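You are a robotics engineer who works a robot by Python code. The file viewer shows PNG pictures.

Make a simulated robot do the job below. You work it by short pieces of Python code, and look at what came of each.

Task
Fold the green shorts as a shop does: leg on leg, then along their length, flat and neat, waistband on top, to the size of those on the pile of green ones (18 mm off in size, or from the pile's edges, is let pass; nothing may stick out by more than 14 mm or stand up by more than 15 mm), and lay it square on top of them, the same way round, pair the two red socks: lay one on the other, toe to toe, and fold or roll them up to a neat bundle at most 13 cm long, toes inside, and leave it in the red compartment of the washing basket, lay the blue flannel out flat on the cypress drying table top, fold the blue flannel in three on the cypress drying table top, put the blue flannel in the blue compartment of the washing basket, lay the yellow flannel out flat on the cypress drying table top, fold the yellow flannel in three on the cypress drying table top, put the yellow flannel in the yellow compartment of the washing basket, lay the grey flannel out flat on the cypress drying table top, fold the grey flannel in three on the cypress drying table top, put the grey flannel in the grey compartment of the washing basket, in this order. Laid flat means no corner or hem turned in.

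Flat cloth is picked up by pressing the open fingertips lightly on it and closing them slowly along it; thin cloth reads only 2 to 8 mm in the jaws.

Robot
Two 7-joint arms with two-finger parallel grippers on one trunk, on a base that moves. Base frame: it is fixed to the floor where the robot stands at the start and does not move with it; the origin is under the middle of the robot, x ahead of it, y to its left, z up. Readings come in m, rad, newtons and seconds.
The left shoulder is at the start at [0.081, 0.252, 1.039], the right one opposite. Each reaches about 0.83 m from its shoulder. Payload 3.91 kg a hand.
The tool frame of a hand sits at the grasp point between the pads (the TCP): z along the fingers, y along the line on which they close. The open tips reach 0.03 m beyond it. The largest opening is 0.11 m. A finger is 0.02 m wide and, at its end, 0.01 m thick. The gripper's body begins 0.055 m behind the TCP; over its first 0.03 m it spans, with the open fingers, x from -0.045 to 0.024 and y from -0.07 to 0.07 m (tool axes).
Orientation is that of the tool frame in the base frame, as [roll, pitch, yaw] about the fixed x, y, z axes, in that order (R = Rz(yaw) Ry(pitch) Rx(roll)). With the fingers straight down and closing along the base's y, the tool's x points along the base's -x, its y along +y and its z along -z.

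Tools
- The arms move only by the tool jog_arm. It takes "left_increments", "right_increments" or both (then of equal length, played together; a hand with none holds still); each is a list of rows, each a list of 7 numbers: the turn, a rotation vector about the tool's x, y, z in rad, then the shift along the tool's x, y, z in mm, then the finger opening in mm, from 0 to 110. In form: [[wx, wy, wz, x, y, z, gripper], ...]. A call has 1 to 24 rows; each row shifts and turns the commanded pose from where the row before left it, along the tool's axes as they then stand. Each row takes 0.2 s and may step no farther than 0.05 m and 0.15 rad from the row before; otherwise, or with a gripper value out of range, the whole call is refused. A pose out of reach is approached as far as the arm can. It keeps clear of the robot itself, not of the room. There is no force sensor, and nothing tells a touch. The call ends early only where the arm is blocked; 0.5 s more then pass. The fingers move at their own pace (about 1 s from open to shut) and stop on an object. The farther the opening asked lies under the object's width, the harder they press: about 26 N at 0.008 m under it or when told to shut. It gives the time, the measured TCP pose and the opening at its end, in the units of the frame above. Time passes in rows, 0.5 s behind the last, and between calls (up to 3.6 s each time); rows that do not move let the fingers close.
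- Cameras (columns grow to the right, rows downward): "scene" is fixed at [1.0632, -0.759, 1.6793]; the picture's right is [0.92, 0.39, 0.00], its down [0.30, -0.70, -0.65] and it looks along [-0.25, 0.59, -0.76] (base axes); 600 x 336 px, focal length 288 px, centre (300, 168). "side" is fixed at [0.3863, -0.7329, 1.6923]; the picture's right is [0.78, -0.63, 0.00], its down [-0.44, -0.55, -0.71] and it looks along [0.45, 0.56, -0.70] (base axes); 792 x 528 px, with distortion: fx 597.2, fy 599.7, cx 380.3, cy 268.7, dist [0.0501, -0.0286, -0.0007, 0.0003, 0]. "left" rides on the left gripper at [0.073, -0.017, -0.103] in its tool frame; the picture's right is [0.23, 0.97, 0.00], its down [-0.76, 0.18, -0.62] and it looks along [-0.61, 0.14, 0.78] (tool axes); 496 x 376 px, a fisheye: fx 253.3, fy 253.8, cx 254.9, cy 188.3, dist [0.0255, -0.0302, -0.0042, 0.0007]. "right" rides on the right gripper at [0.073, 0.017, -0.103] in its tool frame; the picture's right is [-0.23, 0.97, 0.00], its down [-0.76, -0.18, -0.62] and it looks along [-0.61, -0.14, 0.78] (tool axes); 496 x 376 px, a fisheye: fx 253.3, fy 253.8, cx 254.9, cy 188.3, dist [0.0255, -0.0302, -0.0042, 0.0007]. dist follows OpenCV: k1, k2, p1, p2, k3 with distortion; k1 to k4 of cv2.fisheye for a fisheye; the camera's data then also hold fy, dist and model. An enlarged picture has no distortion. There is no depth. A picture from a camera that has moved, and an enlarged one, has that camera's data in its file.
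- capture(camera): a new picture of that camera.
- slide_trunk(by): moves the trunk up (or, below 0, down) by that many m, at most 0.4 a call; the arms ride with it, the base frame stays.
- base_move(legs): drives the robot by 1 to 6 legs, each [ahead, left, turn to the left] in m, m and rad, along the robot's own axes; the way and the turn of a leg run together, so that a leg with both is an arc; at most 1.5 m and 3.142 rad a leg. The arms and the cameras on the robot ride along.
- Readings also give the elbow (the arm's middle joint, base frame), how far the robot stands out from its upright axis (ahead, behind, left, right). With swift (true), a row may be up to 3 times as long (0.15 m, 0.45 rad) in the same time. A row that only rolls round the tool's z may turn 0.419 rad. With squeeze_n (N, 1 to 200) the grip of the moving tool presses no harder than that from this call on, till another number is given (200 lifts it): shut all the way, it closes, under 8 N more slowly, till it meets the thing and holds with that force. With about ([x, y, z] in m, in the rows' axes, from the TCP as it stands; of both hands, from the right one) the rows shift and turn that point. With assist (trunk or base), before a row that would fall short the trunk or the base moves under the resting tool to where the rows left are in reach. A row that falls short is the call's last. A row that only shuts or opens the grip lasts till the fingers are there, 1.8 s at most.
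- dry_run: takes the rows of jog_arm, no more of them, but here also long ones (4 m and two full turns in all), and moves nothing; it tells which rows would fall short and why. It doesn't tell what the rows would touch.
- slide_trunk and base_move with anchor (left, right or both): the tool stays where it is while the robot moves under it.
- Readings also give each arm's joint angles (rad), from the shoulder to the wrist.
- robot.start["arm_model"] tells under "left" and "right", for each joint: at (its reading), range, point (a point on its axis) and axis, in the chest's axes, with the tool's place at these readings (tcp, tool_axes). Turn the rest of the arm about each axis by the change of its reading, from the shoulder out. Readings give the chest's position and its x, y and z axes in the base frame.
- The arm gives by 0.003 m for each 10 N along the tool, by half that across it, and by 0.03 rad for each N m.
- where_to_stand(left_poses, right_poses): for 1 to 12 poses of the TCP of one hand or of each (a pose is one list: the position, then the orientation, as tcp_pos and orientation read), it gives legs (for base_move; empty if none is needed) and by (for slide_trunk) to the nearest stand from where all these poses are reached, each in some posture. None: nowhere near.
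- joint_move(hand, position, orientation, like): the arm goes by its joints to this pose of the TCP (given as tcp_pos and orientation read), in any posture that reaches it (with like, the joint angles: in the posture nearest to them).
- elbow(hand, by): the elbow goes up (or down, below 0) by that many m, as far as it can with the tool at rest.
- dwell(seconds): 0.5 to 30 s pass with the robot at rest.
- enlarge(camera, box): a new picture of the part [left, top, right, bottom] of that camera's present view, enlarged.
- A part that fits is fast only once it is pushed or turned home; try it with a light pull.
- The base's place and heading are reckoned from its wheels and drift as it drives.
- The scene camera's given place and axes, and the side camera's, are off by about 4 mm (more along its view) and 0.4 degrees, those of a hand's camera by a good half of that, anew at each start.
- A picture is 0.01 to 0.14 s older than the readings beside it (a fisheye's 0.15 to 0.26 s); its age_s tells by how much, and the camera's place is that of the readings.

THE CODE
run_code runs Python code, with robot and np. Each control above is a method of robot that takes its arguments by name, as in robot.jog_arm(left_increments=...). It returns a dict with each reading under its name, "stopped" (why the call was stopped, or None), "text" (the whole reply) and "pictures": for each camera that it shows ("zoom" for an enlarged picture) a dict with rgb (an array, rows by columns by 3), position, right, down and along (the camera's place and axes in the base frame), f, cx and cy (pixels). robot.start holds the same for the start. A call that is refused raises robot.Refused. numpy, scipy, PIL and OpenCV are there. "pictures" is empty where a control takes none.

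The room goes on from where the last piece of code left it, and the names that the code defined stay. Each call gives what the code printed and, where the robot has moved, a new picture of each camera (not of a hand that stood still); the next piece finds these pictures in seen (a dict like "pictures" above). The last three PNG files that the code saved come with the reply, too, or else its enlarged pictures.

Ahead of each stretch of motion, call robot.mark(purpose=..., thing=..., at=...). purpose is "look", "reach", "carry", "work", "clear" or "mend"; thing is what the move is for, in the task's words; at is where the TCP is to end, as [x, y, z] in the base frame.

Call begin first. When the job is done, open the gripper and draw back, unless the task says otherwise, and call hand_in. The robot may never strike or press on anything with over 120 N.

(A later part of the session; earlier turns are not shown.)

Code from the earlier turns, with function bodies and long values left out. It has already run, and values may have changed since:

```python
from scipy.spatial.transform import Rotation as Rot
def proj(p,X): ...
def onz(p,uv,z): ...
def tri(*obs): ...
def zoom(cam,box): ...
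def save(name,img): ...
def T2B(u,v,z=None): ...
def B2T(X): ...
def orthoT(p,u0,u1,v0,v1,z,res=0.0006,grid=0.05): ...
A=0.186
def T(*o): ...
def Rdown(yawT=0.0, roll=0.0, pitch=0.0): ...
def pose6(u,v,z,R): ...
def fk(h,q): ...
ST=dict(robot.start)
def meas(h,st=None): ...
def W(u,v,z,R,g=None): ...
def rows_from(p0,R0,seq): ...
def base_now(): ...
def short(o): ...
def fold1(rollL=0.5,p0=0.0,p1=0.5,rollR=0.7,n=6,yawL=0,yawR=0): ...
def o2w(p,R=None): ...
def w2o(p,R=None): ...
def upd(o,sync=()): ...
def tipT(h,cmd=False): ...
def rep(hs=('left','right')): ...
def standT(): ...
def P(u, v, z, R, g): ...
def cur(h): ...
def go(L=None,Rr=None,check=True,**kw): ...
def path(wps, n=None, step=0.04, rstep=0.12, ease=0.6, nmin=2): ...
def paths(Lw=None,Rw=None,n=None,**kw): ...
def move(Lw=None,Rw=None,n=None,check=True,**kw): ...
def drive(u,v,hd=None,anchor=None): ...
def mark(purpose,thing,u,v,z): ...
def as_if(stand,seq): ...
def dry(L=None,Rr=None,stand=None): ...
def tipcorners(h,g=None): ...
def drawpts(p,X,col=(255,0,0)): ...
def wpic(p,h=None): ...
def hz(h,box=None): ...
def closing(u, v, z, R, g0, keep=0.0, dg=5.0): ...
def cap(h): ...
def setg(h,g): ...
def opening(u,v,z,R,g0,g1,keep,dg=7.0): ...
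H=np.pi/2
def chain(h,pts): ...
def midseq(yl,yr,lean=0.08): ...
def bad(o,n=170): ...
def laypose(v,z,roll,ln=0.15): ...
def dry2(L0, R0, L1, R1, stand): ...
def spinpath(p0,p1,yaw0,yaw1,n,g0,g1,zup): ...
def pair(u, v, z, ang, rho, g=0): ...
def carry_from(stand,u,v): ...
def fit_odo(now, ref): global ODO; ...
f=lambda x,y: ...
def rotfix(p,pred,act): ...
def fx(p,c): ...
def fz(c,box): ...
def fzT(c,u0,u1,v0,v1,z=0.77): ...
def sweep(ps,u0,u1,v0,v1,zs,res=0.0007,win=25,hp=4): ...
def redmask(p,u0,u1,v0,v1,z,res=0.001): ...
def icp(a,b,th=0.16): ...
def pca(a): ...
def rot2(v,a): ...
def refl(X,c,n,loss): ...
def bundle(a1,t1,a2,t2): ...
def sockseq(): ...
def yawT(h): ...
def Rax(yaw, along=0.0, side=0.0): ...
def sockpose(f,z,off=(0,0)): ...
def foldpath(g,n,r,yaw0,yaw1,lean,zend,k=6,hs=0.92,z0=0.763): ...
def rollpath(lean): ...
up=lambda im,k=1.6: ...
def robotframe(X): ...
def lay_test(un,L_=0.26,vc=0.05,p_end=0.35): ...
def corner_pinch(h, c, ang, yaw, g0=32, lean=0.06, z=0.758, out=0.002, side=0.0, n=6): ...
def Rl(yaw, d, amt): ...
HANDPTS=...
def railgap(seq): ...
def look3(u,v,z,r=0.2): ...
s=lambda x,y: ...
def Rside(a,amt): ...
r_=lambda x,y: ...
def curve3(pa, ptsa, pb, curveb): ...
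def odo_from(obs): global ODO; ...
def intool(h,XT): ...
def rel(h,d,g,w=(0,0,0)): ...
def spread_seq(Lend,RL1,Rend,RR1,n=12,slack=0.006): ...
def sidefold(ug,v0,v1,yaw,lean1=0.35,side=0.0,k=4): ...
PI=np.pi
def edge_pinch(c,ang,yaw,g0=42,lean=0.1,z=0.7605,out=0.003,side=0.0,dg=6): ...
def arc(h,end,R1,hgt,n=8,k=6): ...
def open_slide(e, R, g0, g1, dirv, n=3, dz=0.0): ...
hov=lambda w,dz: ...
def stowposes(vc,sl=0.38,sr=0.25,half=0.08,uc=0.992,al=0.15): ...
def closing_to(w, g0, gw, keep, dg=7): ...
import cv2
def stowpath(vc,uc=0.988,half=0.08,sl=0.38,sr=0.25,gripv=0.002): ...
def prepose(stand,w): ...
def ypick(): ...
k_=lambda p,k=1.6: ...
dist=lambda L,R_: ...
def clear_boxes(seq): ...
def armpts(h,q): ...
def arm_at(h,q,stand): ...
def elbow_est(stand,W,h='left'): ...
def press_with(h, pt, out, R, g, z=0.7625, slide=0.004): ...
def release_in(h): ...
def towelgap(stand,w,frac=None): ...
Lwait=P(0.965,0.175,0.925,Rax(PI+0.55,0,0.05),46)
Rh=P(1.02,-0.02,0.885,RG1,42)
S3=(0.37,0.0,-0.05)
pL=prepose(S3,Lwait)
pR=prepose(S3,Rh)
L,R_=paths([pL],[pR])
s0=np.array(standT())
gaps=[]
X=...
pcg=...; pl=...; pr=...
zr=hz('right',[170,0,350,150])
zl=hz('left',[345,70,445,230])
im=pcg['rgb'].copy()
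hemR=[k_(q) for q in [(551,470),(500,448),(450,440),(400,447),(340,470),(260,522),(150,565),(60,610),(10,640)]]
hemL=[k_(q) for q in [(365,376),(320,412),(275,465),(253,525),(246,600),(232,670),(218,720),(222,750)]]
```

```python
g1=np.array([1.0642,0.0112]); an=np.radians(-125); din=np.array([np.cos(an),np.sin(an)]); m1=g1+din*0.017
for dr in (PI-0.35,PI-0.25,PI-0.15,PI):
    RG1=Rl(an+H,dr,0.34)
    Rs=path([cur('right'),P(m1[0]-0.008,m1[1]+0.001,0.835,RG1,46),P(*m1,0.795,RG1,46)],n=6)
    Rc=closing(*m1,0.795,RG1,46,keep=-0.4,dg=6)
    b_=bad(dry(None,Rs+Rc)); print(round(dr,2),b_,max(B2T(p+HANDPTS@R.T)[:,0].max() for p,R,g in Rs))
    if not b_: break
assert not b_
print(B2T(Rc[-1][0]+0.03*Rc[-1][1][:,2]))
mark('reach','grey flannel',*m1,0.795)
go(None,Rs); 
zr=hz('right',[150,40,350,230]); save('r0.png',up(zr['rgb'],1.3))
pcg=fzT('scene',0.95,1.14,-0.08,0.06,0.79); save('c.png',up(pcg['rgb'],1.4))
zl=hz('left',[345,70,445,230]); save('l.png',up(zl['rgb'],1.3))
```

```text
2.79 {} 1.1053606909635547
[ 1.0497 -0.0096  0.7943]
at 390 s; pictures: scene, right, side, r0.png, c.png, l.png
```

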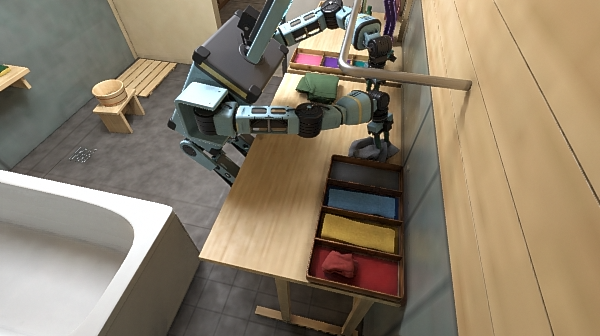

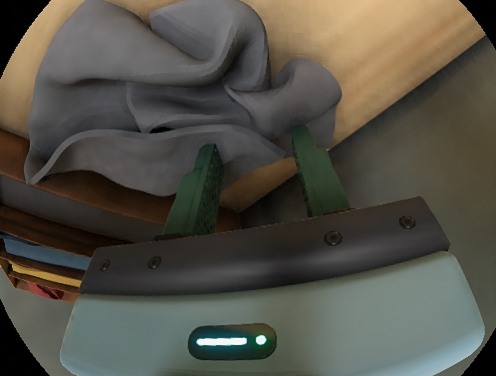

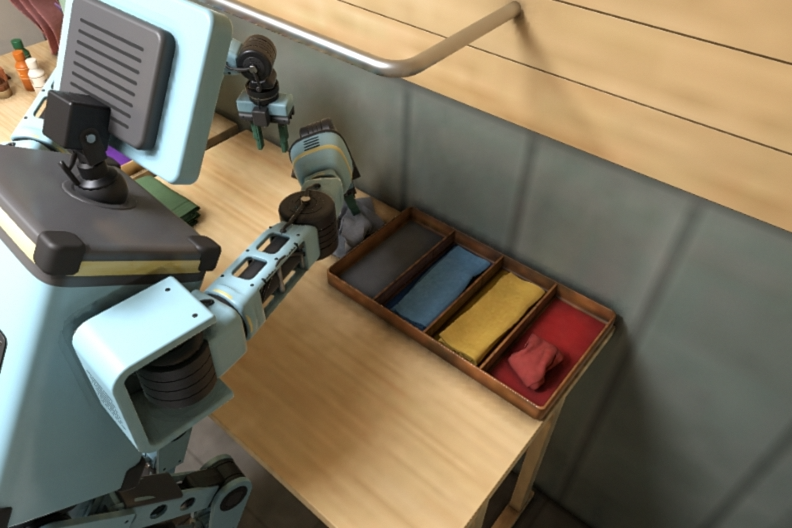

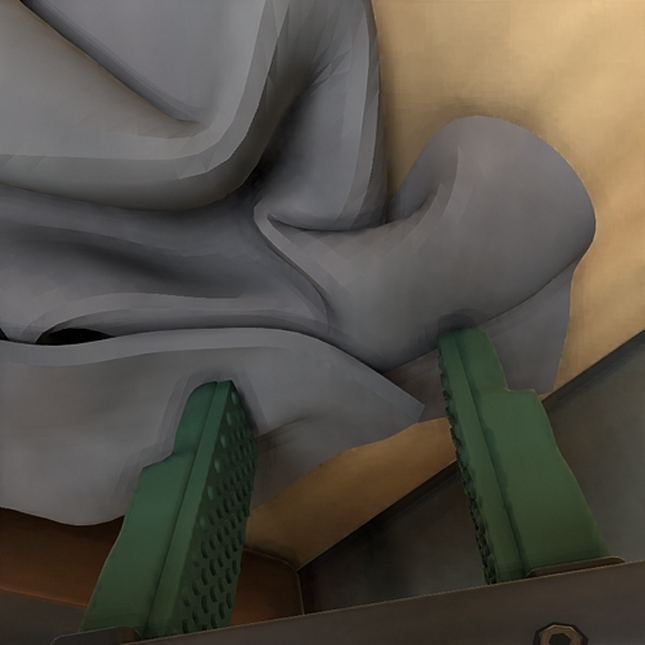

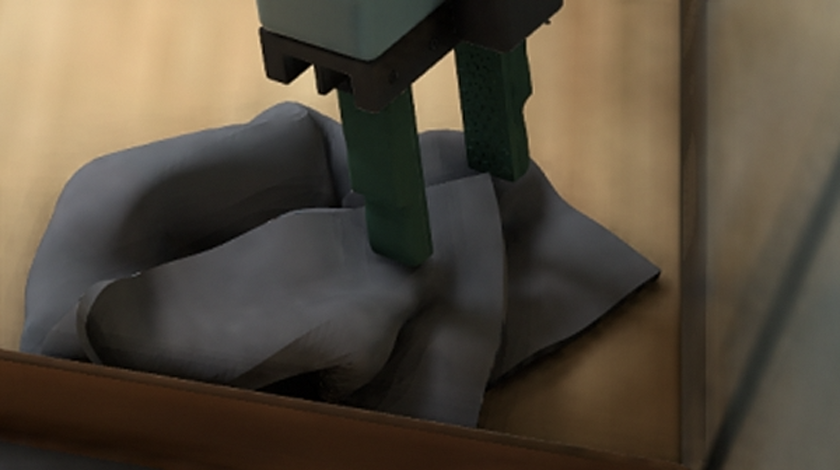

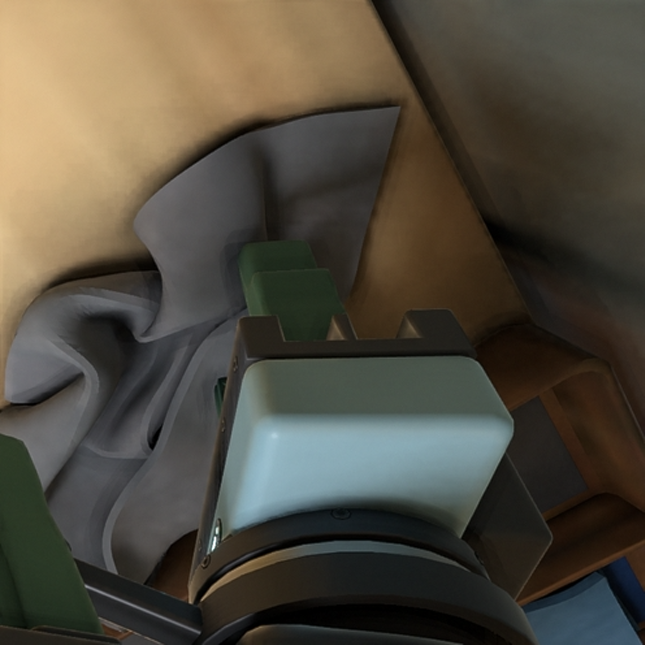

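```python
c=T((zr,k_((421,412),1.3)),(pcg,k_((490,175),1.4))); print(c,intool('right',c[0]))
d_=intool('right',c[0]); d_=np.ravel(d_)
print(tipT('right'),cur('right')[1][:,1])
```

```text
(array([1.0661, 0.0112, 0.8012]), [0.002, 0.002]) [[-4.7781 16.9979 26.2375]]
[ 1.0541 -0.0006  0.7947] [0.3976 0.9135 0.086 ]
at 390 s; pictures: none, as the robot has not moved
```

```python
e=tipT('right',True); R0=cur('right')[1]; ok=False
for tilt,dz in ((0.14,-0.003),(0.1,-0.004),(0.05,-0.006),(0.0,-0.008)):
    yv=np.array([np.cos(an+PI+A),np.sin(an+PI+A),0]); R1=Rot.from_rotvec(tilt*np.cross([0,0,1],yv)).as_matrix()@R0
    z_=e[2]+dz-0.023*tilt
    seq=[P(e[0],e[1],z_,R1,44)]+closing(e[0],e[1],z_,R1,44,keep=-0.5,dg=6)
    b_=bad(dry(None,seq)); print(tilt,b_,max(B2T(p+HANDPTS@R.T)[:,0].max() for p,R,g in seq))
    if not b_: ok=True; break
assert ok
go(None,seq); rep()
zr=hz('right',[150,40,350,230]); save('r0.png',up(zr['rgb'],1.3))
pcg=fzT('scene',0.95,1.14,-0.08,0.06,0.79); save('c.png',up(pcg['rgb'],1.4))
```

```text
0.14 {'right': "row 1 (row 1: the arm would meet the robot's body; short by 0.006 m and 0.122 rad; no clear posture reaches the last pose from here; it does with the base 0.1 m ahead and"} 1.1131995538716477
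0.1 {'right': "row 1 (row 1: the arm would meet the robot's body; short by 0.005 m and 0.07 rad; the last pose is in reach with the trunk moved by -0.05 m; with assist the robot looks f"} 1.1110397828533334
0.05 {} 1.1082480798410492
left tip [0.9684 0.1651 0.9255] err mm [-1.4  2.2  2. ] rot [-0.001 -0.001 -0.   ] grip 0.046 q [2.601, 0.578, -1.932, 1.494, -1.246, 1.489, 1.436]
right tip [ 1.0488 -0.0105  0.7893] err mm [-0.3 -0.   1.8] rot [ 0.016 -0.006  0.002] grip 0.0063 q [2.115, -0.195, -1.658, 0.71, -1.861, 1.398, -1.658]
t 397.7 base [ 0.3654 -0.0005 -0.0701] chest [0.442, 0.089, 1.0501] None
at 398 s; pictures: scene, right, side, r0.png, c.png
```

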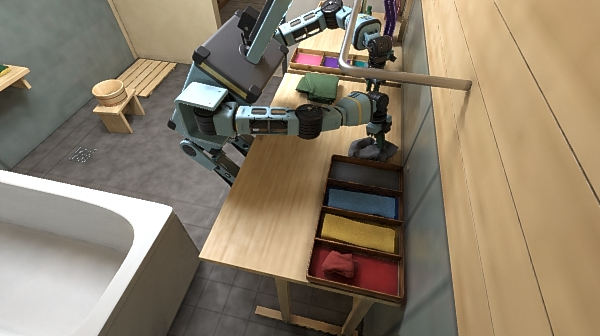

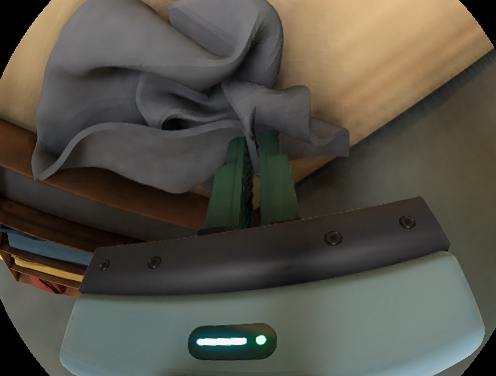

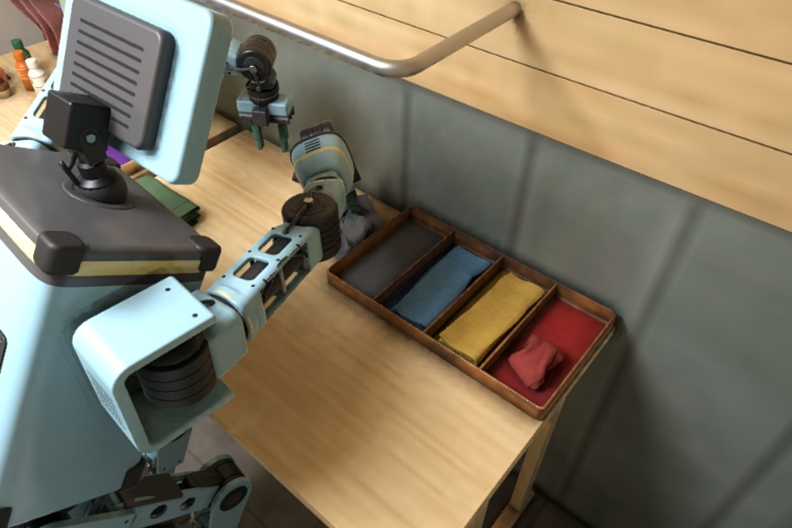

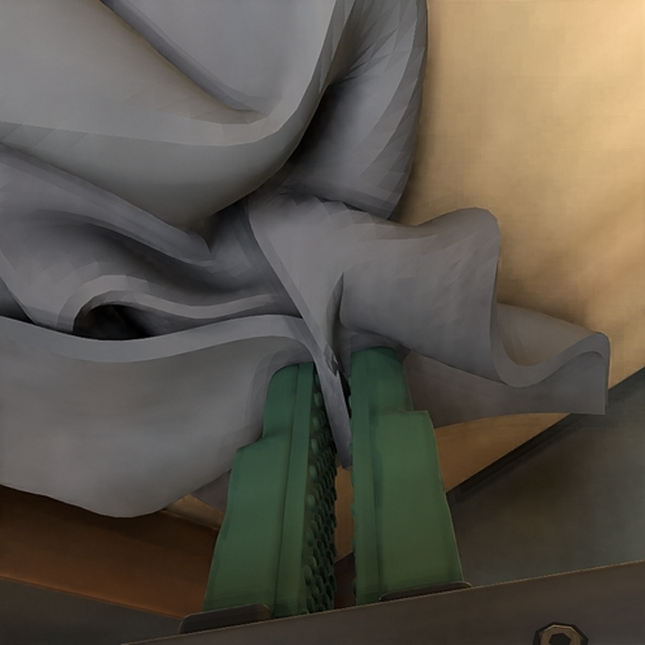

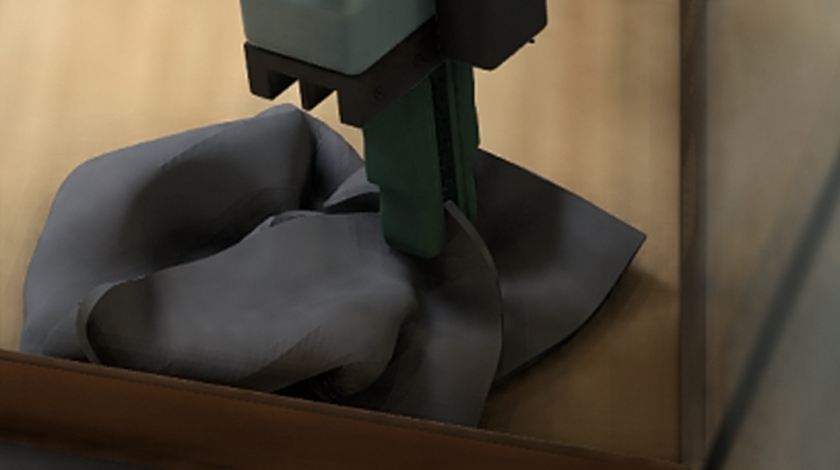

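```python
e=tipT('right',True); R0=cur('right')[1]; yv=B2T(R0[:,1]+T2B(0,0,0))
w=lambda dz,g:P(*(e+yv*(max(g,5)-5)/2000+np.array([0,0,dz])),R0,g)
mark('mend','grey flannel',e[0],e[1],e[2]+0.009)
go(None,[w(0.002,12),w(0.005,17),w(0.009,17),w(0.0095,17)])
zr=hz('right',[150,40,350,230]); save('r0.png',up(zr['rgb'],1.3))
pcg=fzT('scene',0.95,1.14,-0.08,0.06,0.79); save('c.png',up(pcg['rgb'],1.4)); rep()
```

```text
left tip [0.9684 0.165  0.9255] err mm [-1.4  2.1  2. ] rot [-0.001 -0.001 -0.   ] grip 0.046 q [2.601, 0.578, -1.932, 1.494, -1.246, 1.489, 1.436]
right tip [ 1.0521 -0.0039  0.7987] err mm [-0.8  1.5  1.5] rot [ 0.016 -0.006  0.002] grip 0.0174 q [2.128, -0.23, -1.651, 0.648, -1.85, 1.403, -1.689]
t 398.7 base [ 0.3654 -0.0005 -0.0701] chest [0.442, 0.0889, 1.0501] None
at 399 s; pictures: scene, right, side, r0.png, c.png
```

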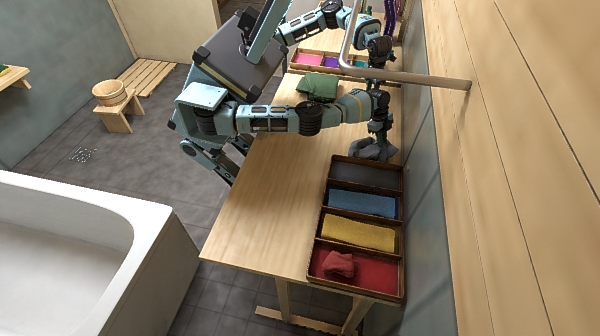

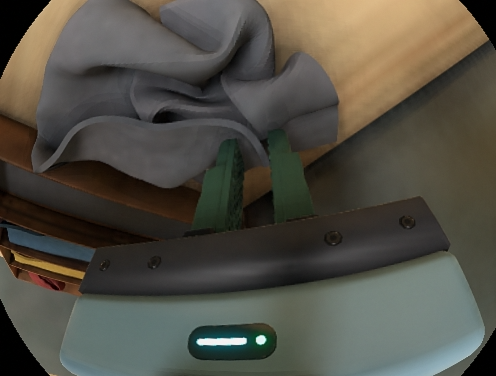

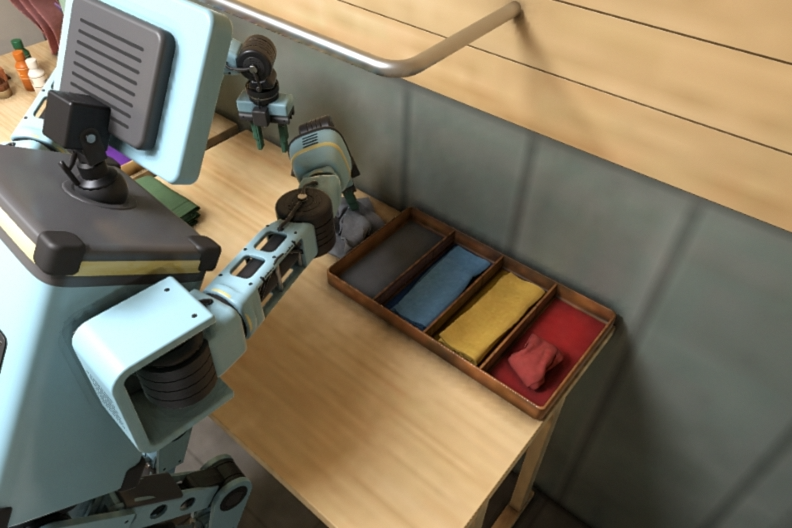

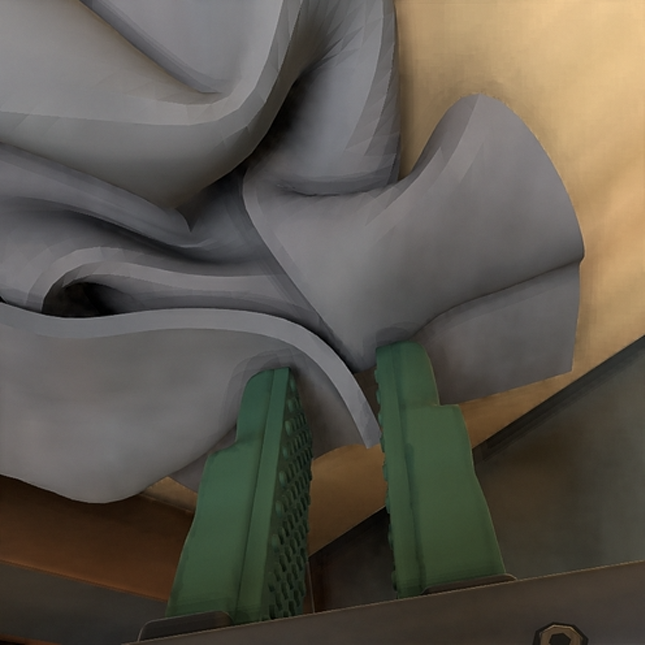

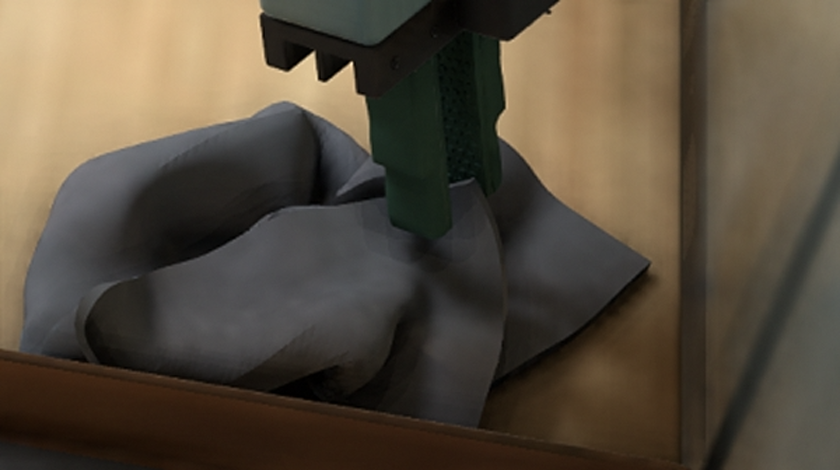

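```python
e=tipT('right',True); R0=cur('right')[1]
seq=[P(*(e+yv*s_),R0,g) for s_,g in ((0.001,10),(0.002,3),(0.0025,0),(0.0028,0))]
mark('reach','grey flannel',*e)
go(None,seq); rep()
assert 0.002<ST['right_grip_width']<0.0052
e=tipT('right',True)
Rw=[P(e[0]-0.015,e[1],0.84,Rl(an+H,PI-0.25,0.33),0),P(0.94,-0.005,0.875,Rl(-0.55,PI,0.25),0),P(0.80,-0.01,0.865,Rl(-0.45,PI+0.3,0.12),0)]
Rs=path([cur('right')]+Rw,n=11); print(bad(dry(None,Rs)))
mark('work','grey flannel',0.80,-0.01,0.865)
go(None,Rs); rep()
pl=cap('left'); save('l.png',up(pl['rgb']))
pcg=fzT('scene',0.76,1.14,-0.12,0.14,0.79); save('c.png',up(pcg['rgb'],1.6))
psg=fzT('side',0.76,1.14,-0.12,0.14,0.79); save('s.png',psg['rgb'])
```

```text
left tip [0.9684 0.1651 0.9255] err mm [-1.4  2.2  2. ] rot [-0.001 -0.001 -0.   ] grip 0.046 q [2.601, 0.578, -1.932, 1.494, -1.246, 1.489, 1.436]
right tip [ 1.0531 -0.0031  0.7998] err mm [-0.9 -0.1  2.5] rot [ 0.016 -0.006  0.002] grip 0.0042 q [2.126, -0.246, -1.649, 0.618, -1.85, 1.4, -1.702]
t 409.7 base [ 0.3654 -0.0005 -0.0701] chest [0.442, 0.0889, 1.0501] None
{}
left tip [0.9684 0.1651 0.9254] err mm [-1.4  2.2  1.9] rot [-0.001 -0.001 -0.   ] grip 0.046 q [2.601, 0.578, -1.932, 1.494, -1.246, 1.489, 1.436]
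right tip [ 0.7992 -0.01    0.8635] err mm [-0.9 -0.6 -1.6] rot [ 0.015 -0.005 -0.004] grip 0.0041 q [2.199, 0.23, -1.482, 1.915, -1.625, 1.607, -1.077]
t 412.5 base [ 0.3654 -0.0005 -0.0701] chest [0.4421, 0.0889, 1.0501] None
at 413 s; pictures: scene, right, side, l.png, c.png, s.png
```

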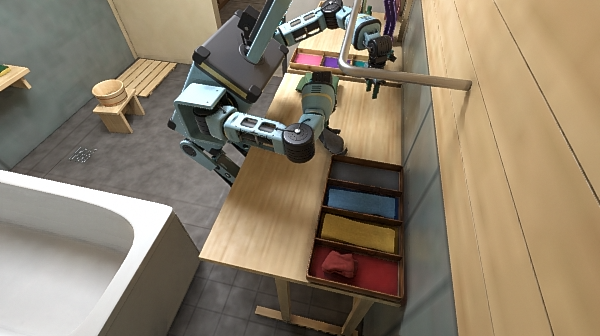

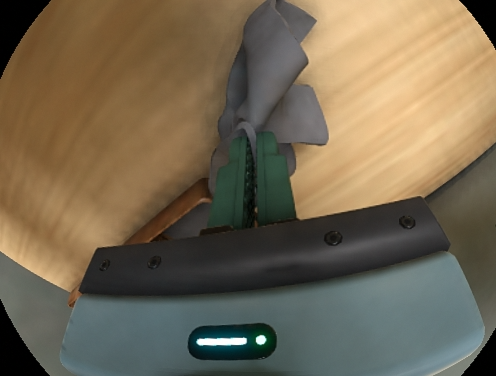

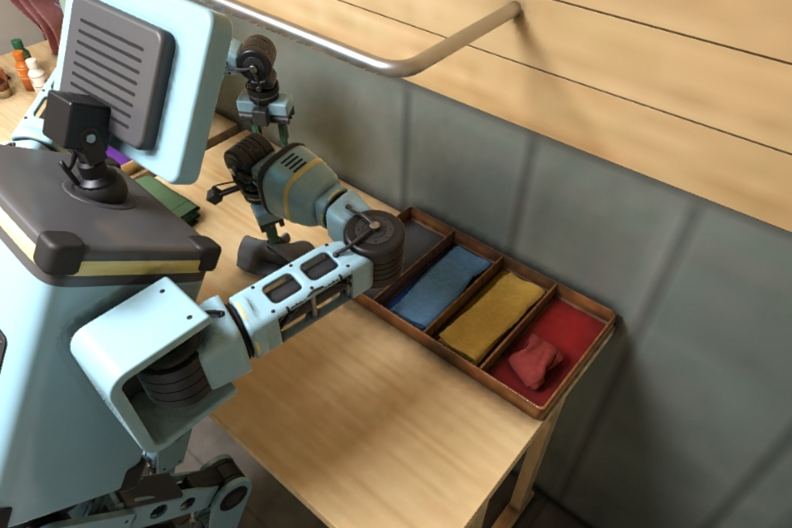

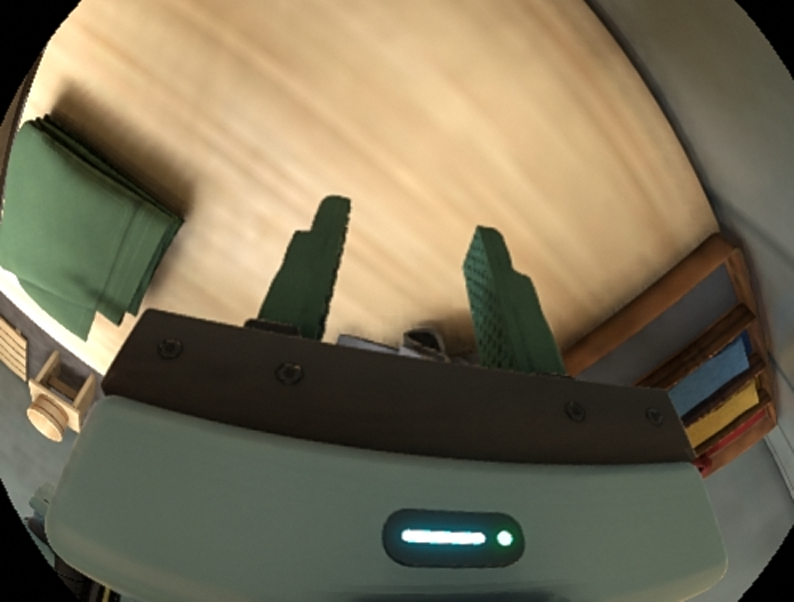

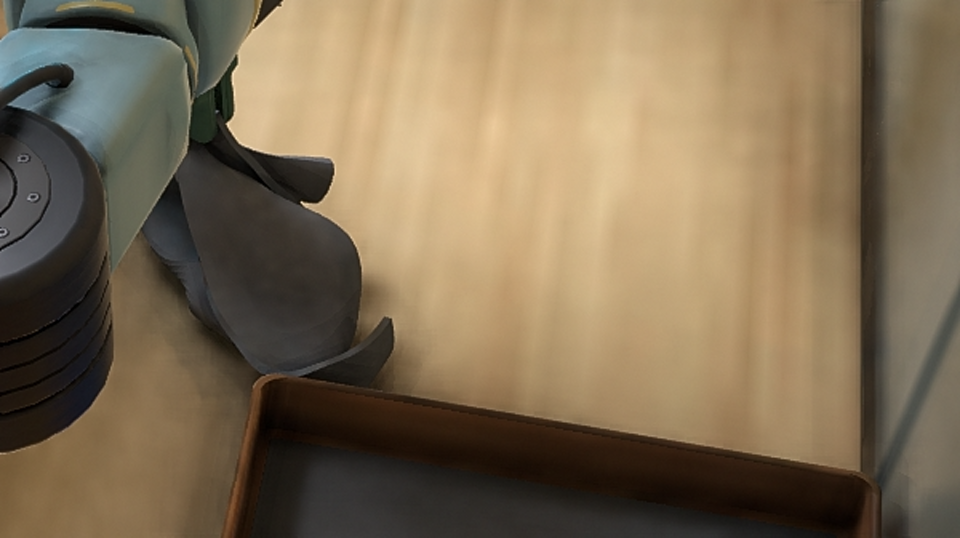

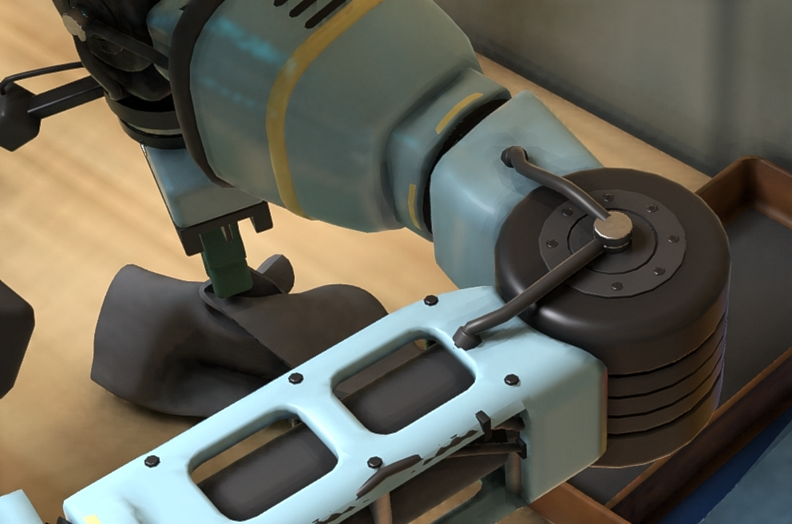

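```python
zr=hz('right',[170,0,370,210]); save('r.png',up(zr['rgb'],1.6))
pcg=fzT('scene',0.80,0.93,-0.11,0.06,0.79); save('c.png',up(pcg['rgb'],1.5))
pr=cap('right'); save('a.png',orthoT(pr,0.66,0.96,-0.15,0.15,0.78,res=0.0005))
```

```text
at 413 s; pictures: r.png, c.png, a.png
```

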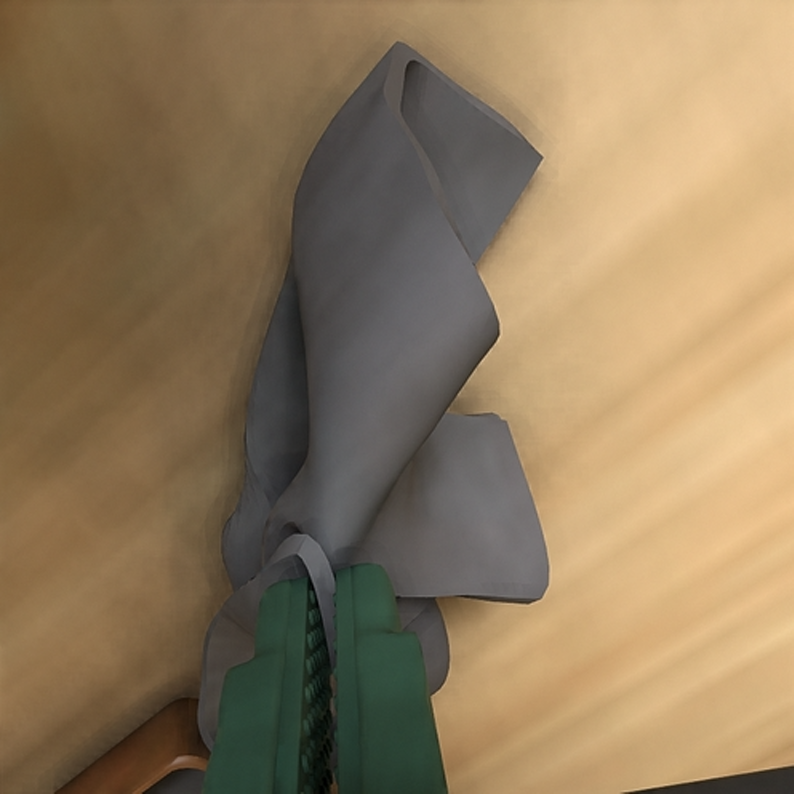

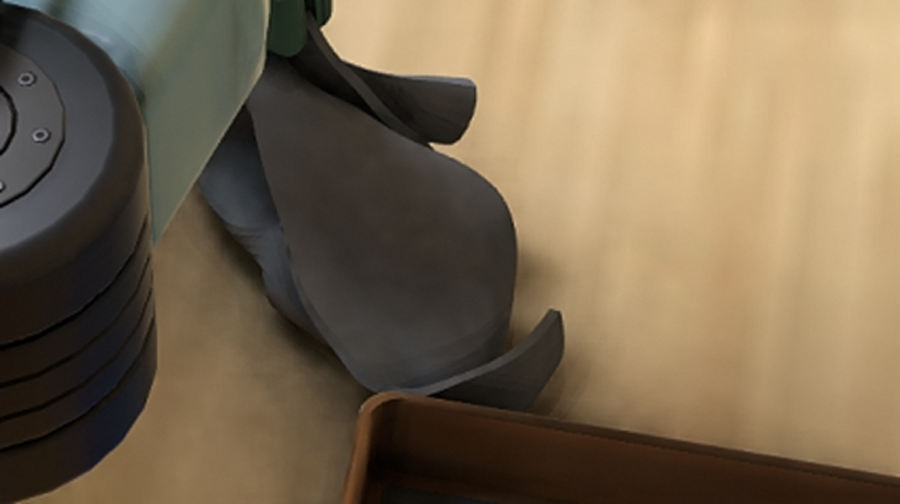

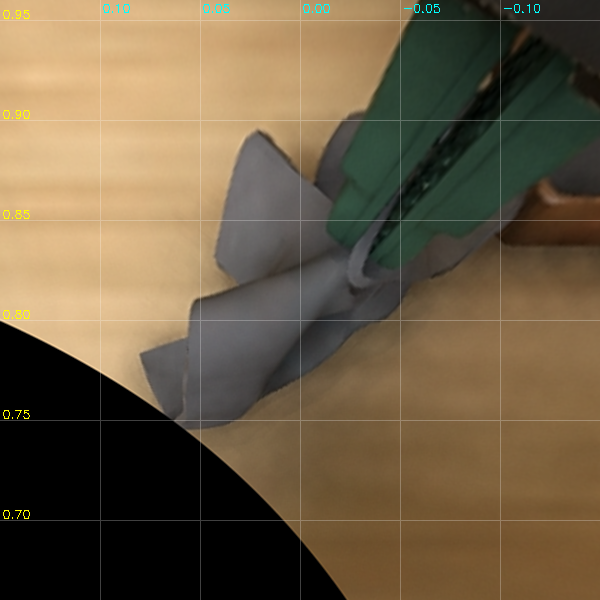

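```python
Sf=(0.25,0.125,-0.33)
mark('work','grey flannel',0.63,-0.04,1.085)
drive(*Sf); rep()
RH=Rl(-0.75,-1.55,0.75)
Rw=[P(0.655,-0.005,0.95,Rl(-0.72,-1.8,0.35),0),P(0.64,-0.03,1.085,RH,0)]
Lw=[P(0.80,0.15,0.92,Rl(2.6,1.2,0.35),40)]
L,R_=paths(Lw,Rw); print(len(L),bad(dry(L,R_)),railgap(R_))
go(L,R_); upd(robot.dwell(seconds=1.0)); rep()
psg=fzT('side',0.56,0.74,-0.13,0.08,0.93); save('s.png',psg['rgb'])
pcg=fzT('scene',0.5,0.8,-0.2,0.15,0.93); save('c.png',up(pcg['rgb'],1.4))
```

```text
left tip [0.8709 0.1353 0.9258] err mm [0. 0. 0.] rot [0. 0. 0.] grip 0.046 q [2.601, 0.578, -1.932, 1.494, -1.246, 1.489, 1.438]
right tip [0.6645 0.0086 0.864 ] err mm [0. 0. 0.] rot [0. 0. 0.] grip 0.0034 q [2.199, 0.23, -1.482, 1.913, -1.625, 1.607, -1.079]
t 413.9 base [ 0.2528  0.1226 -0.3221] chest [0.2964, 0.1663, 1.0494] None
9 {} 0.134
left tip [0.8029 0.1475 0.9206] err mm [ 3.5 -1.9  0.6] rot [0.006 0.004 0.003] grip 0.0407 q [2.494, 0.887, -1.752, 1.784, -1.112, 1.354, 0.646]
right tip [ 0.6405 -0.0337  1.085 ] err mm [ 1.5 -3.7 -0.2] rot [ 0.006  0.005 -0.004] grip 0.0034 q [2.18, 0.532, -0.944, 1.78, -0.991, 1.529, -1.278]
t 417.4 base [ 0.2528  0.1226 -0.3221] chest [0.2991, 0.1648, 1.0492] None
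at 418 s; pictures: scene, right, left, side, s.png, c.png
```

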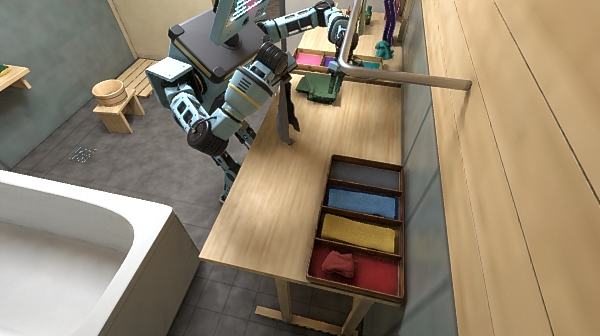

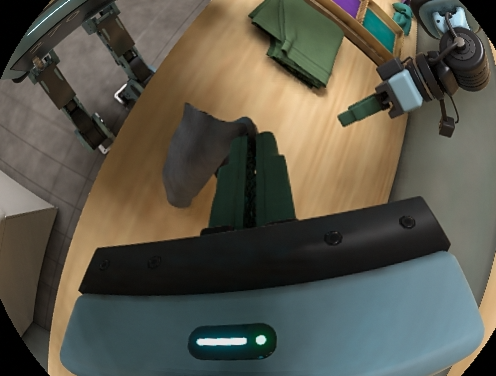

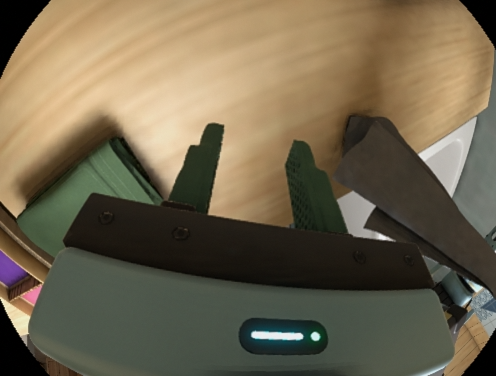

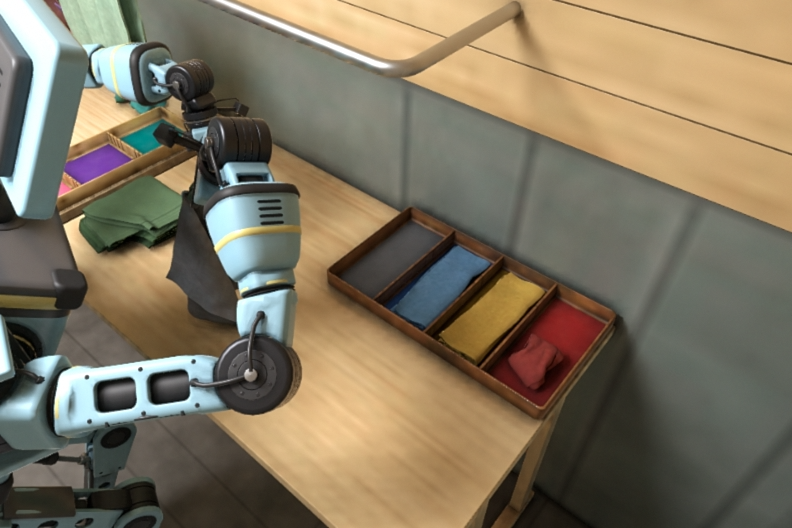

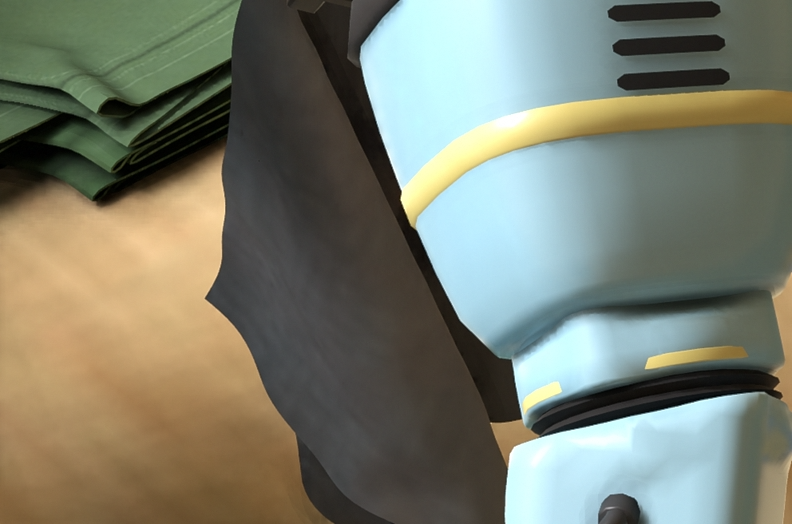

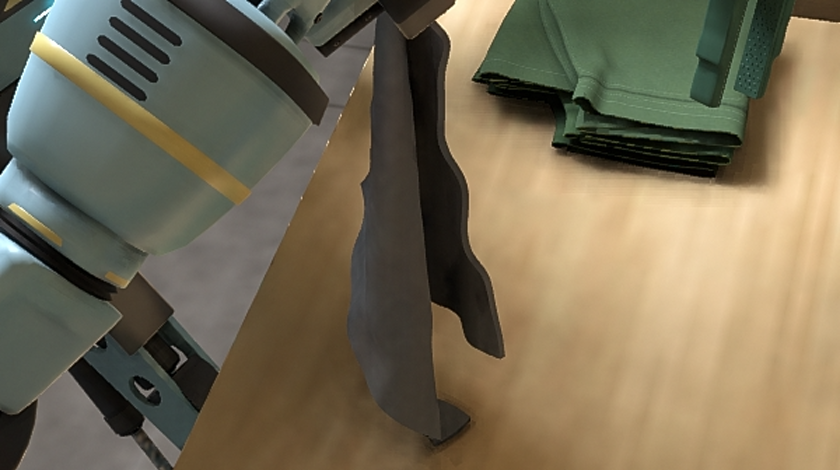

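```python
pl=cap('left'); pr=cap('right')
zl=hz('left',[320,100,496,300]); save('l.png',up(zl['rgb'],1.6))
Ca=T((psg,(206,298)),(pcg,k_((362,183),1.4)),(pl,(365,226))); print('Ca',Ca, np.linalg.norm(Ca[0]-tipT('right')))
print(T((psg,(206,298)),(pl,(365,226))),T((pr,(186,102)),(pl,(365,226))),T((pr,(186,102)),(psg,(206,298))))
print('Cb',T((pcg,k_((503,357),1.4)),(pl,(385,118))))
zr=hz('right',[140,80,290,230]); save('r.png',up(zr['rgb'],1.3))
```

```text
Ca (array([0.5883, 0.0346, 0.8963]), [0.0082, 0.0093, 0.0054]) 0.20732571147548237
(array([0.5977, 0.0398, 0.8956]), [0.0004, 0.0004]) (array([0.5814, 0.0374, 0.8899]), [0.0049, 0.0049]) (array([0.5859, 0.0295, 0.9116]), [0.007, 0.007])
Cb (array([ 0.6948, -0.0441,  0.8312]), [0.0035, 0.0035])
at 420 s; pictures: l.png, r.png
```

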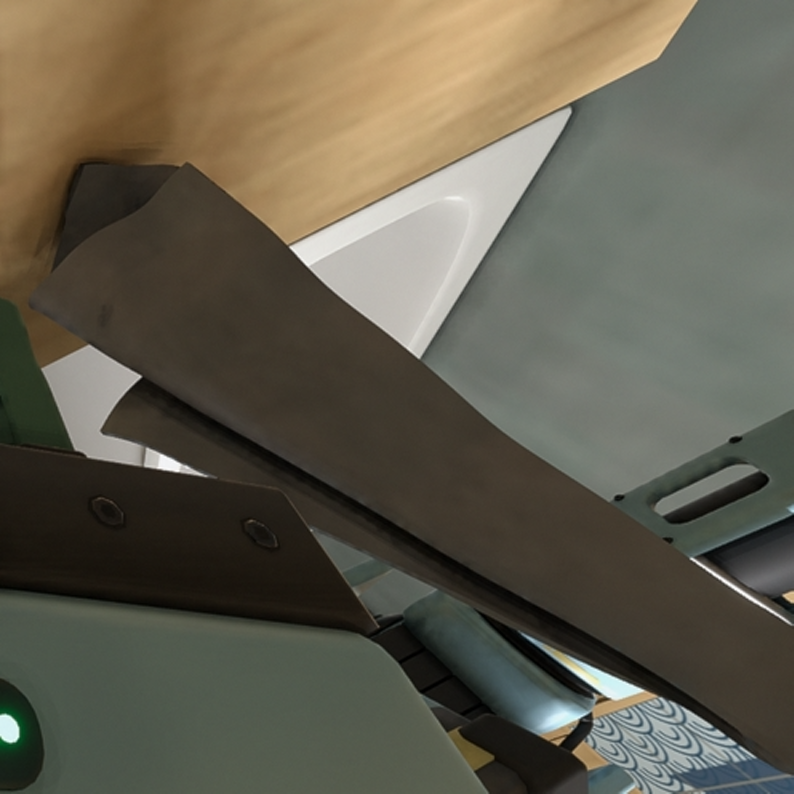

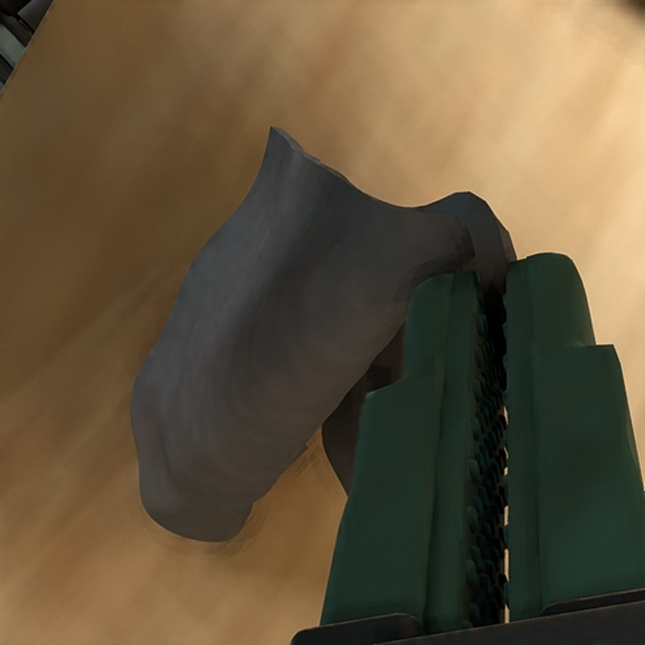

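```python
pl=cap('left'); pr=cap('right'); psg=fzT('side',0.56,0.74,-0.13,0.08,0.93); pcg=fzT('scene',0.5,0.8,-0.2,0.15,0.93)
zl=hz('left',[340,170,430,260]); zr=hz('right',[150,85,260,195])
save('l.png',np.hstack([zl['rgb'],zr['rgb']]))
z1=fzT('scene',0.76,0.85,0.10,0.2,0.93); z2=fzT('side',0.76,0.85,0.10,0.2,0.93); ims=[]
for z_ in (z1,):
    im=z_['rgb'].copy()
    for q in np.atleast_2d(proj(z_,np.array(tipcorners('left')))): cv2.circle(im,(int(round(q[0])),int(round(q[1]))),1,(255,0,0),-1)
    ims.append(im)
save('c.png',up(ims[0],1.3))
save('a.png',orthoT(pr,0.55,0.87,0.2,0.5,0.82,res=0.0006))
for uu in (0.59,0.63,0.67):
    print(uu,[(deg,'ok' if not bad(dry([P(uu,0.03,0.895,Rside(np.radians(deg),1.25),25)],None)) else 'x') for deg in (50,60,70,80,90)])
```

```text
0.59 [(50, 'ok'), (60, 'ok'), (70, 'ok'), (80, 'ok'), (90, 'x')]
0.63 [(50, 'ok'), (60, 'ok'), (70, 'ok'), (80, 'ok'), (90, 'ok')]
0.67 [(50, 'ok'), (60, 'ok'), (70, 'ok'), (80, 'ok'), (90, 'ok')]
at 420 s; pictures: scene, side, l.png, c.png, a.png
```

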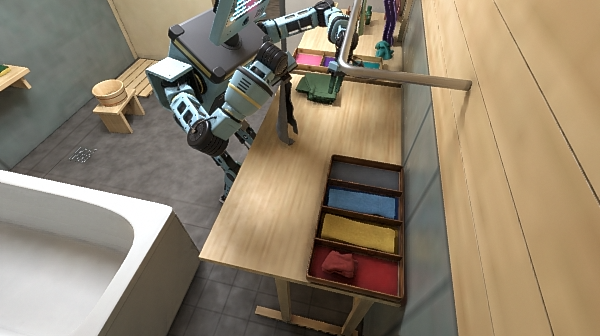

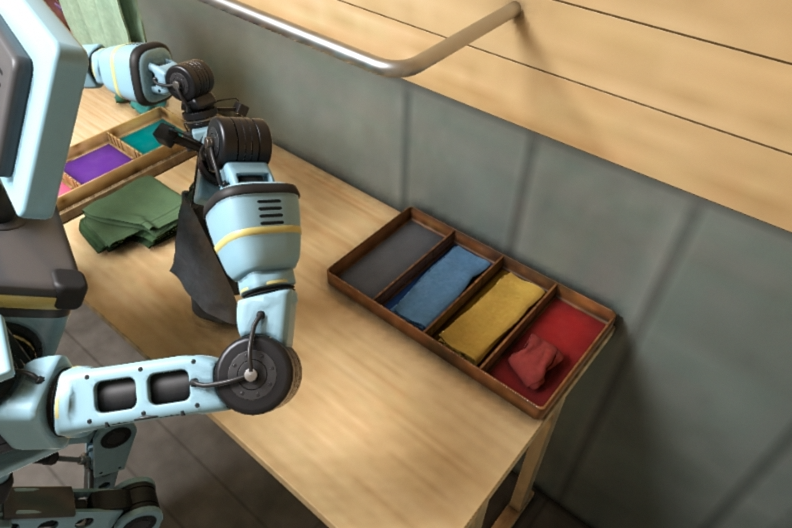

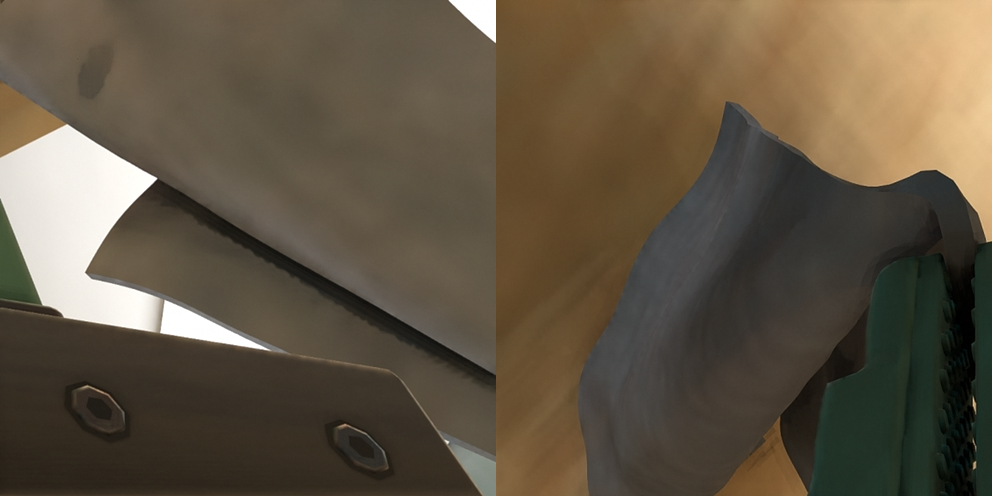

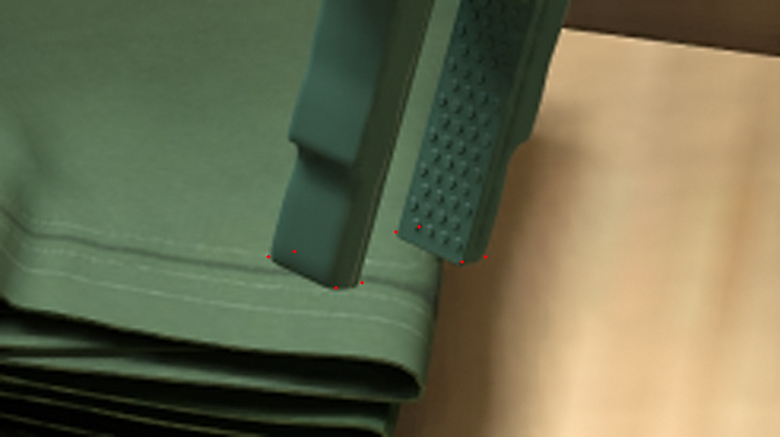

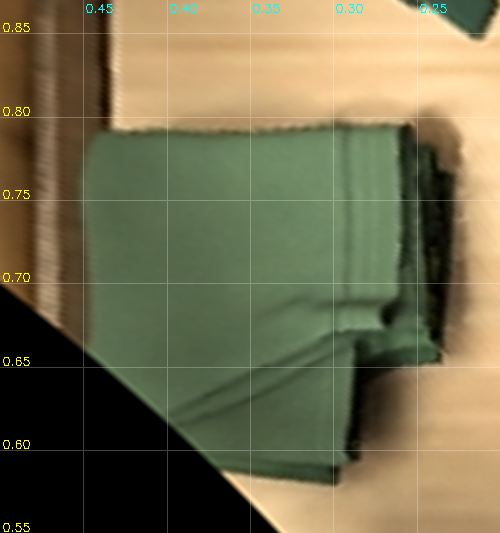

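```python
print(T((zl,(86,272)),(zr,(727-496,102))))
save('s.png',psg['rgb']); save('c.png',up(pcg['rgb'],1.4))
```

```text
(array([0.5945, 0.0473, 0.8895]), [0.0028, 0.0028])
at 420 s; pictures: s.png, c.png
```

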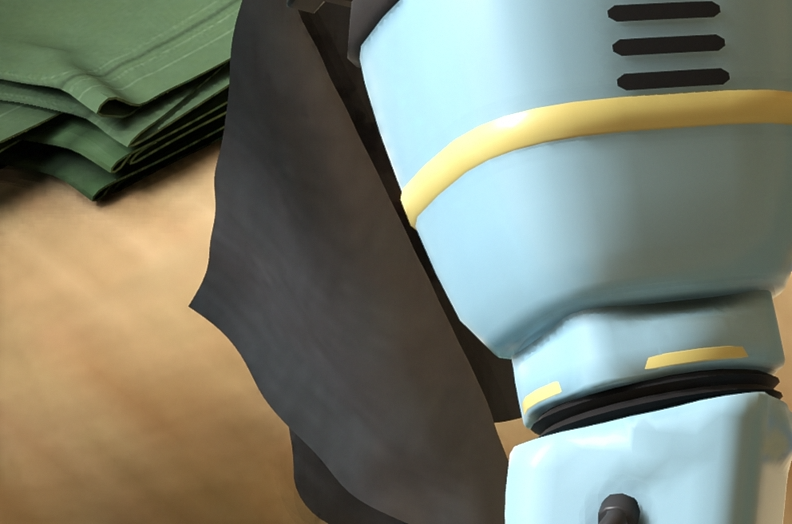

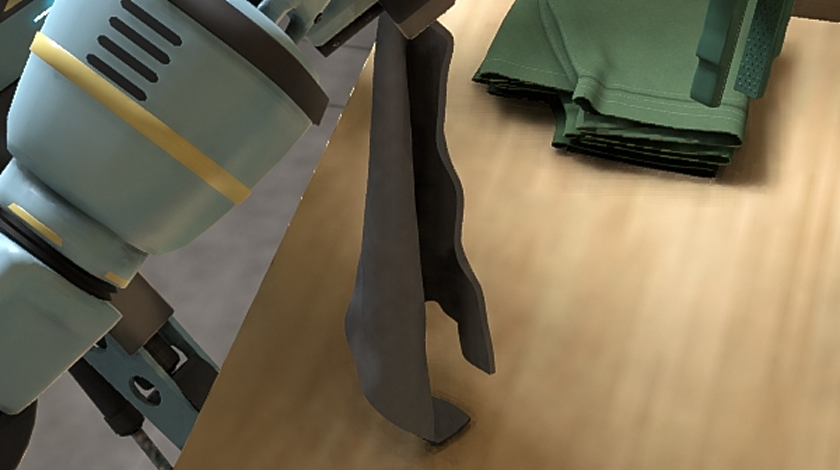

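```python
Ca=T((zl,(86,272)),(zr,(231,102)),(psg,(189,306))); print(Ca)
print(T((zl,(86,272)),(psg,(189,306))),T((zr,(231,102)),(psg,(189,306))))
low_s=[(189,306),(225,335),(255,385),(290,428),(330,480),(380,515)]
print(curve3(zr,[(228,125),(213,165),(180,205),(147,243),(128,295),(100,345),(85,385)],psg,low_s).round(3))
print(curve3(zl,[(100,247),(120,217),(155,182)],psg,low_s).round(3))
up_s=[(189,306),(205,275),(213,220),(217,170),(228,100),(238,20)]
print(curve3(zl,[(120,283),(165,297),(220,325),(290,354)],psg,up_s).round(3))
```

```text
(array([0.5939, 0.0475, 0.8894]), [0.0031, 0.0024, 0.0009])
(array([0.5939, 0.046 , 0.8891]), [0.0019, 0.0019]) (array([0.5935, 0.0502, 0.8877]), [0.0006, 0.0006])
[[ 0.595  0.045  0.884]
 [ 0.597  0.032  0.878]
 [ 0.594  0.016  0.872]
 [ 0.59  -0.     0.872]
 [ 0.592 -0.016  0.853]
 [ 0.591 -0.035  0.844]
 [ 0.593 -0.05   0.842]]
[[0.596 0.036 0.883]
 [0.595 0.023 0.876]
 [0.591 0.002 0.868]]
[[0.603 0.043 0.902]
 [0.599 0.034 0.91 ]
 [0.591 0.022 0.921]
 [0.593 0.014 0.939]]
at 420 s; pictures: none, as the robot has not moved
```

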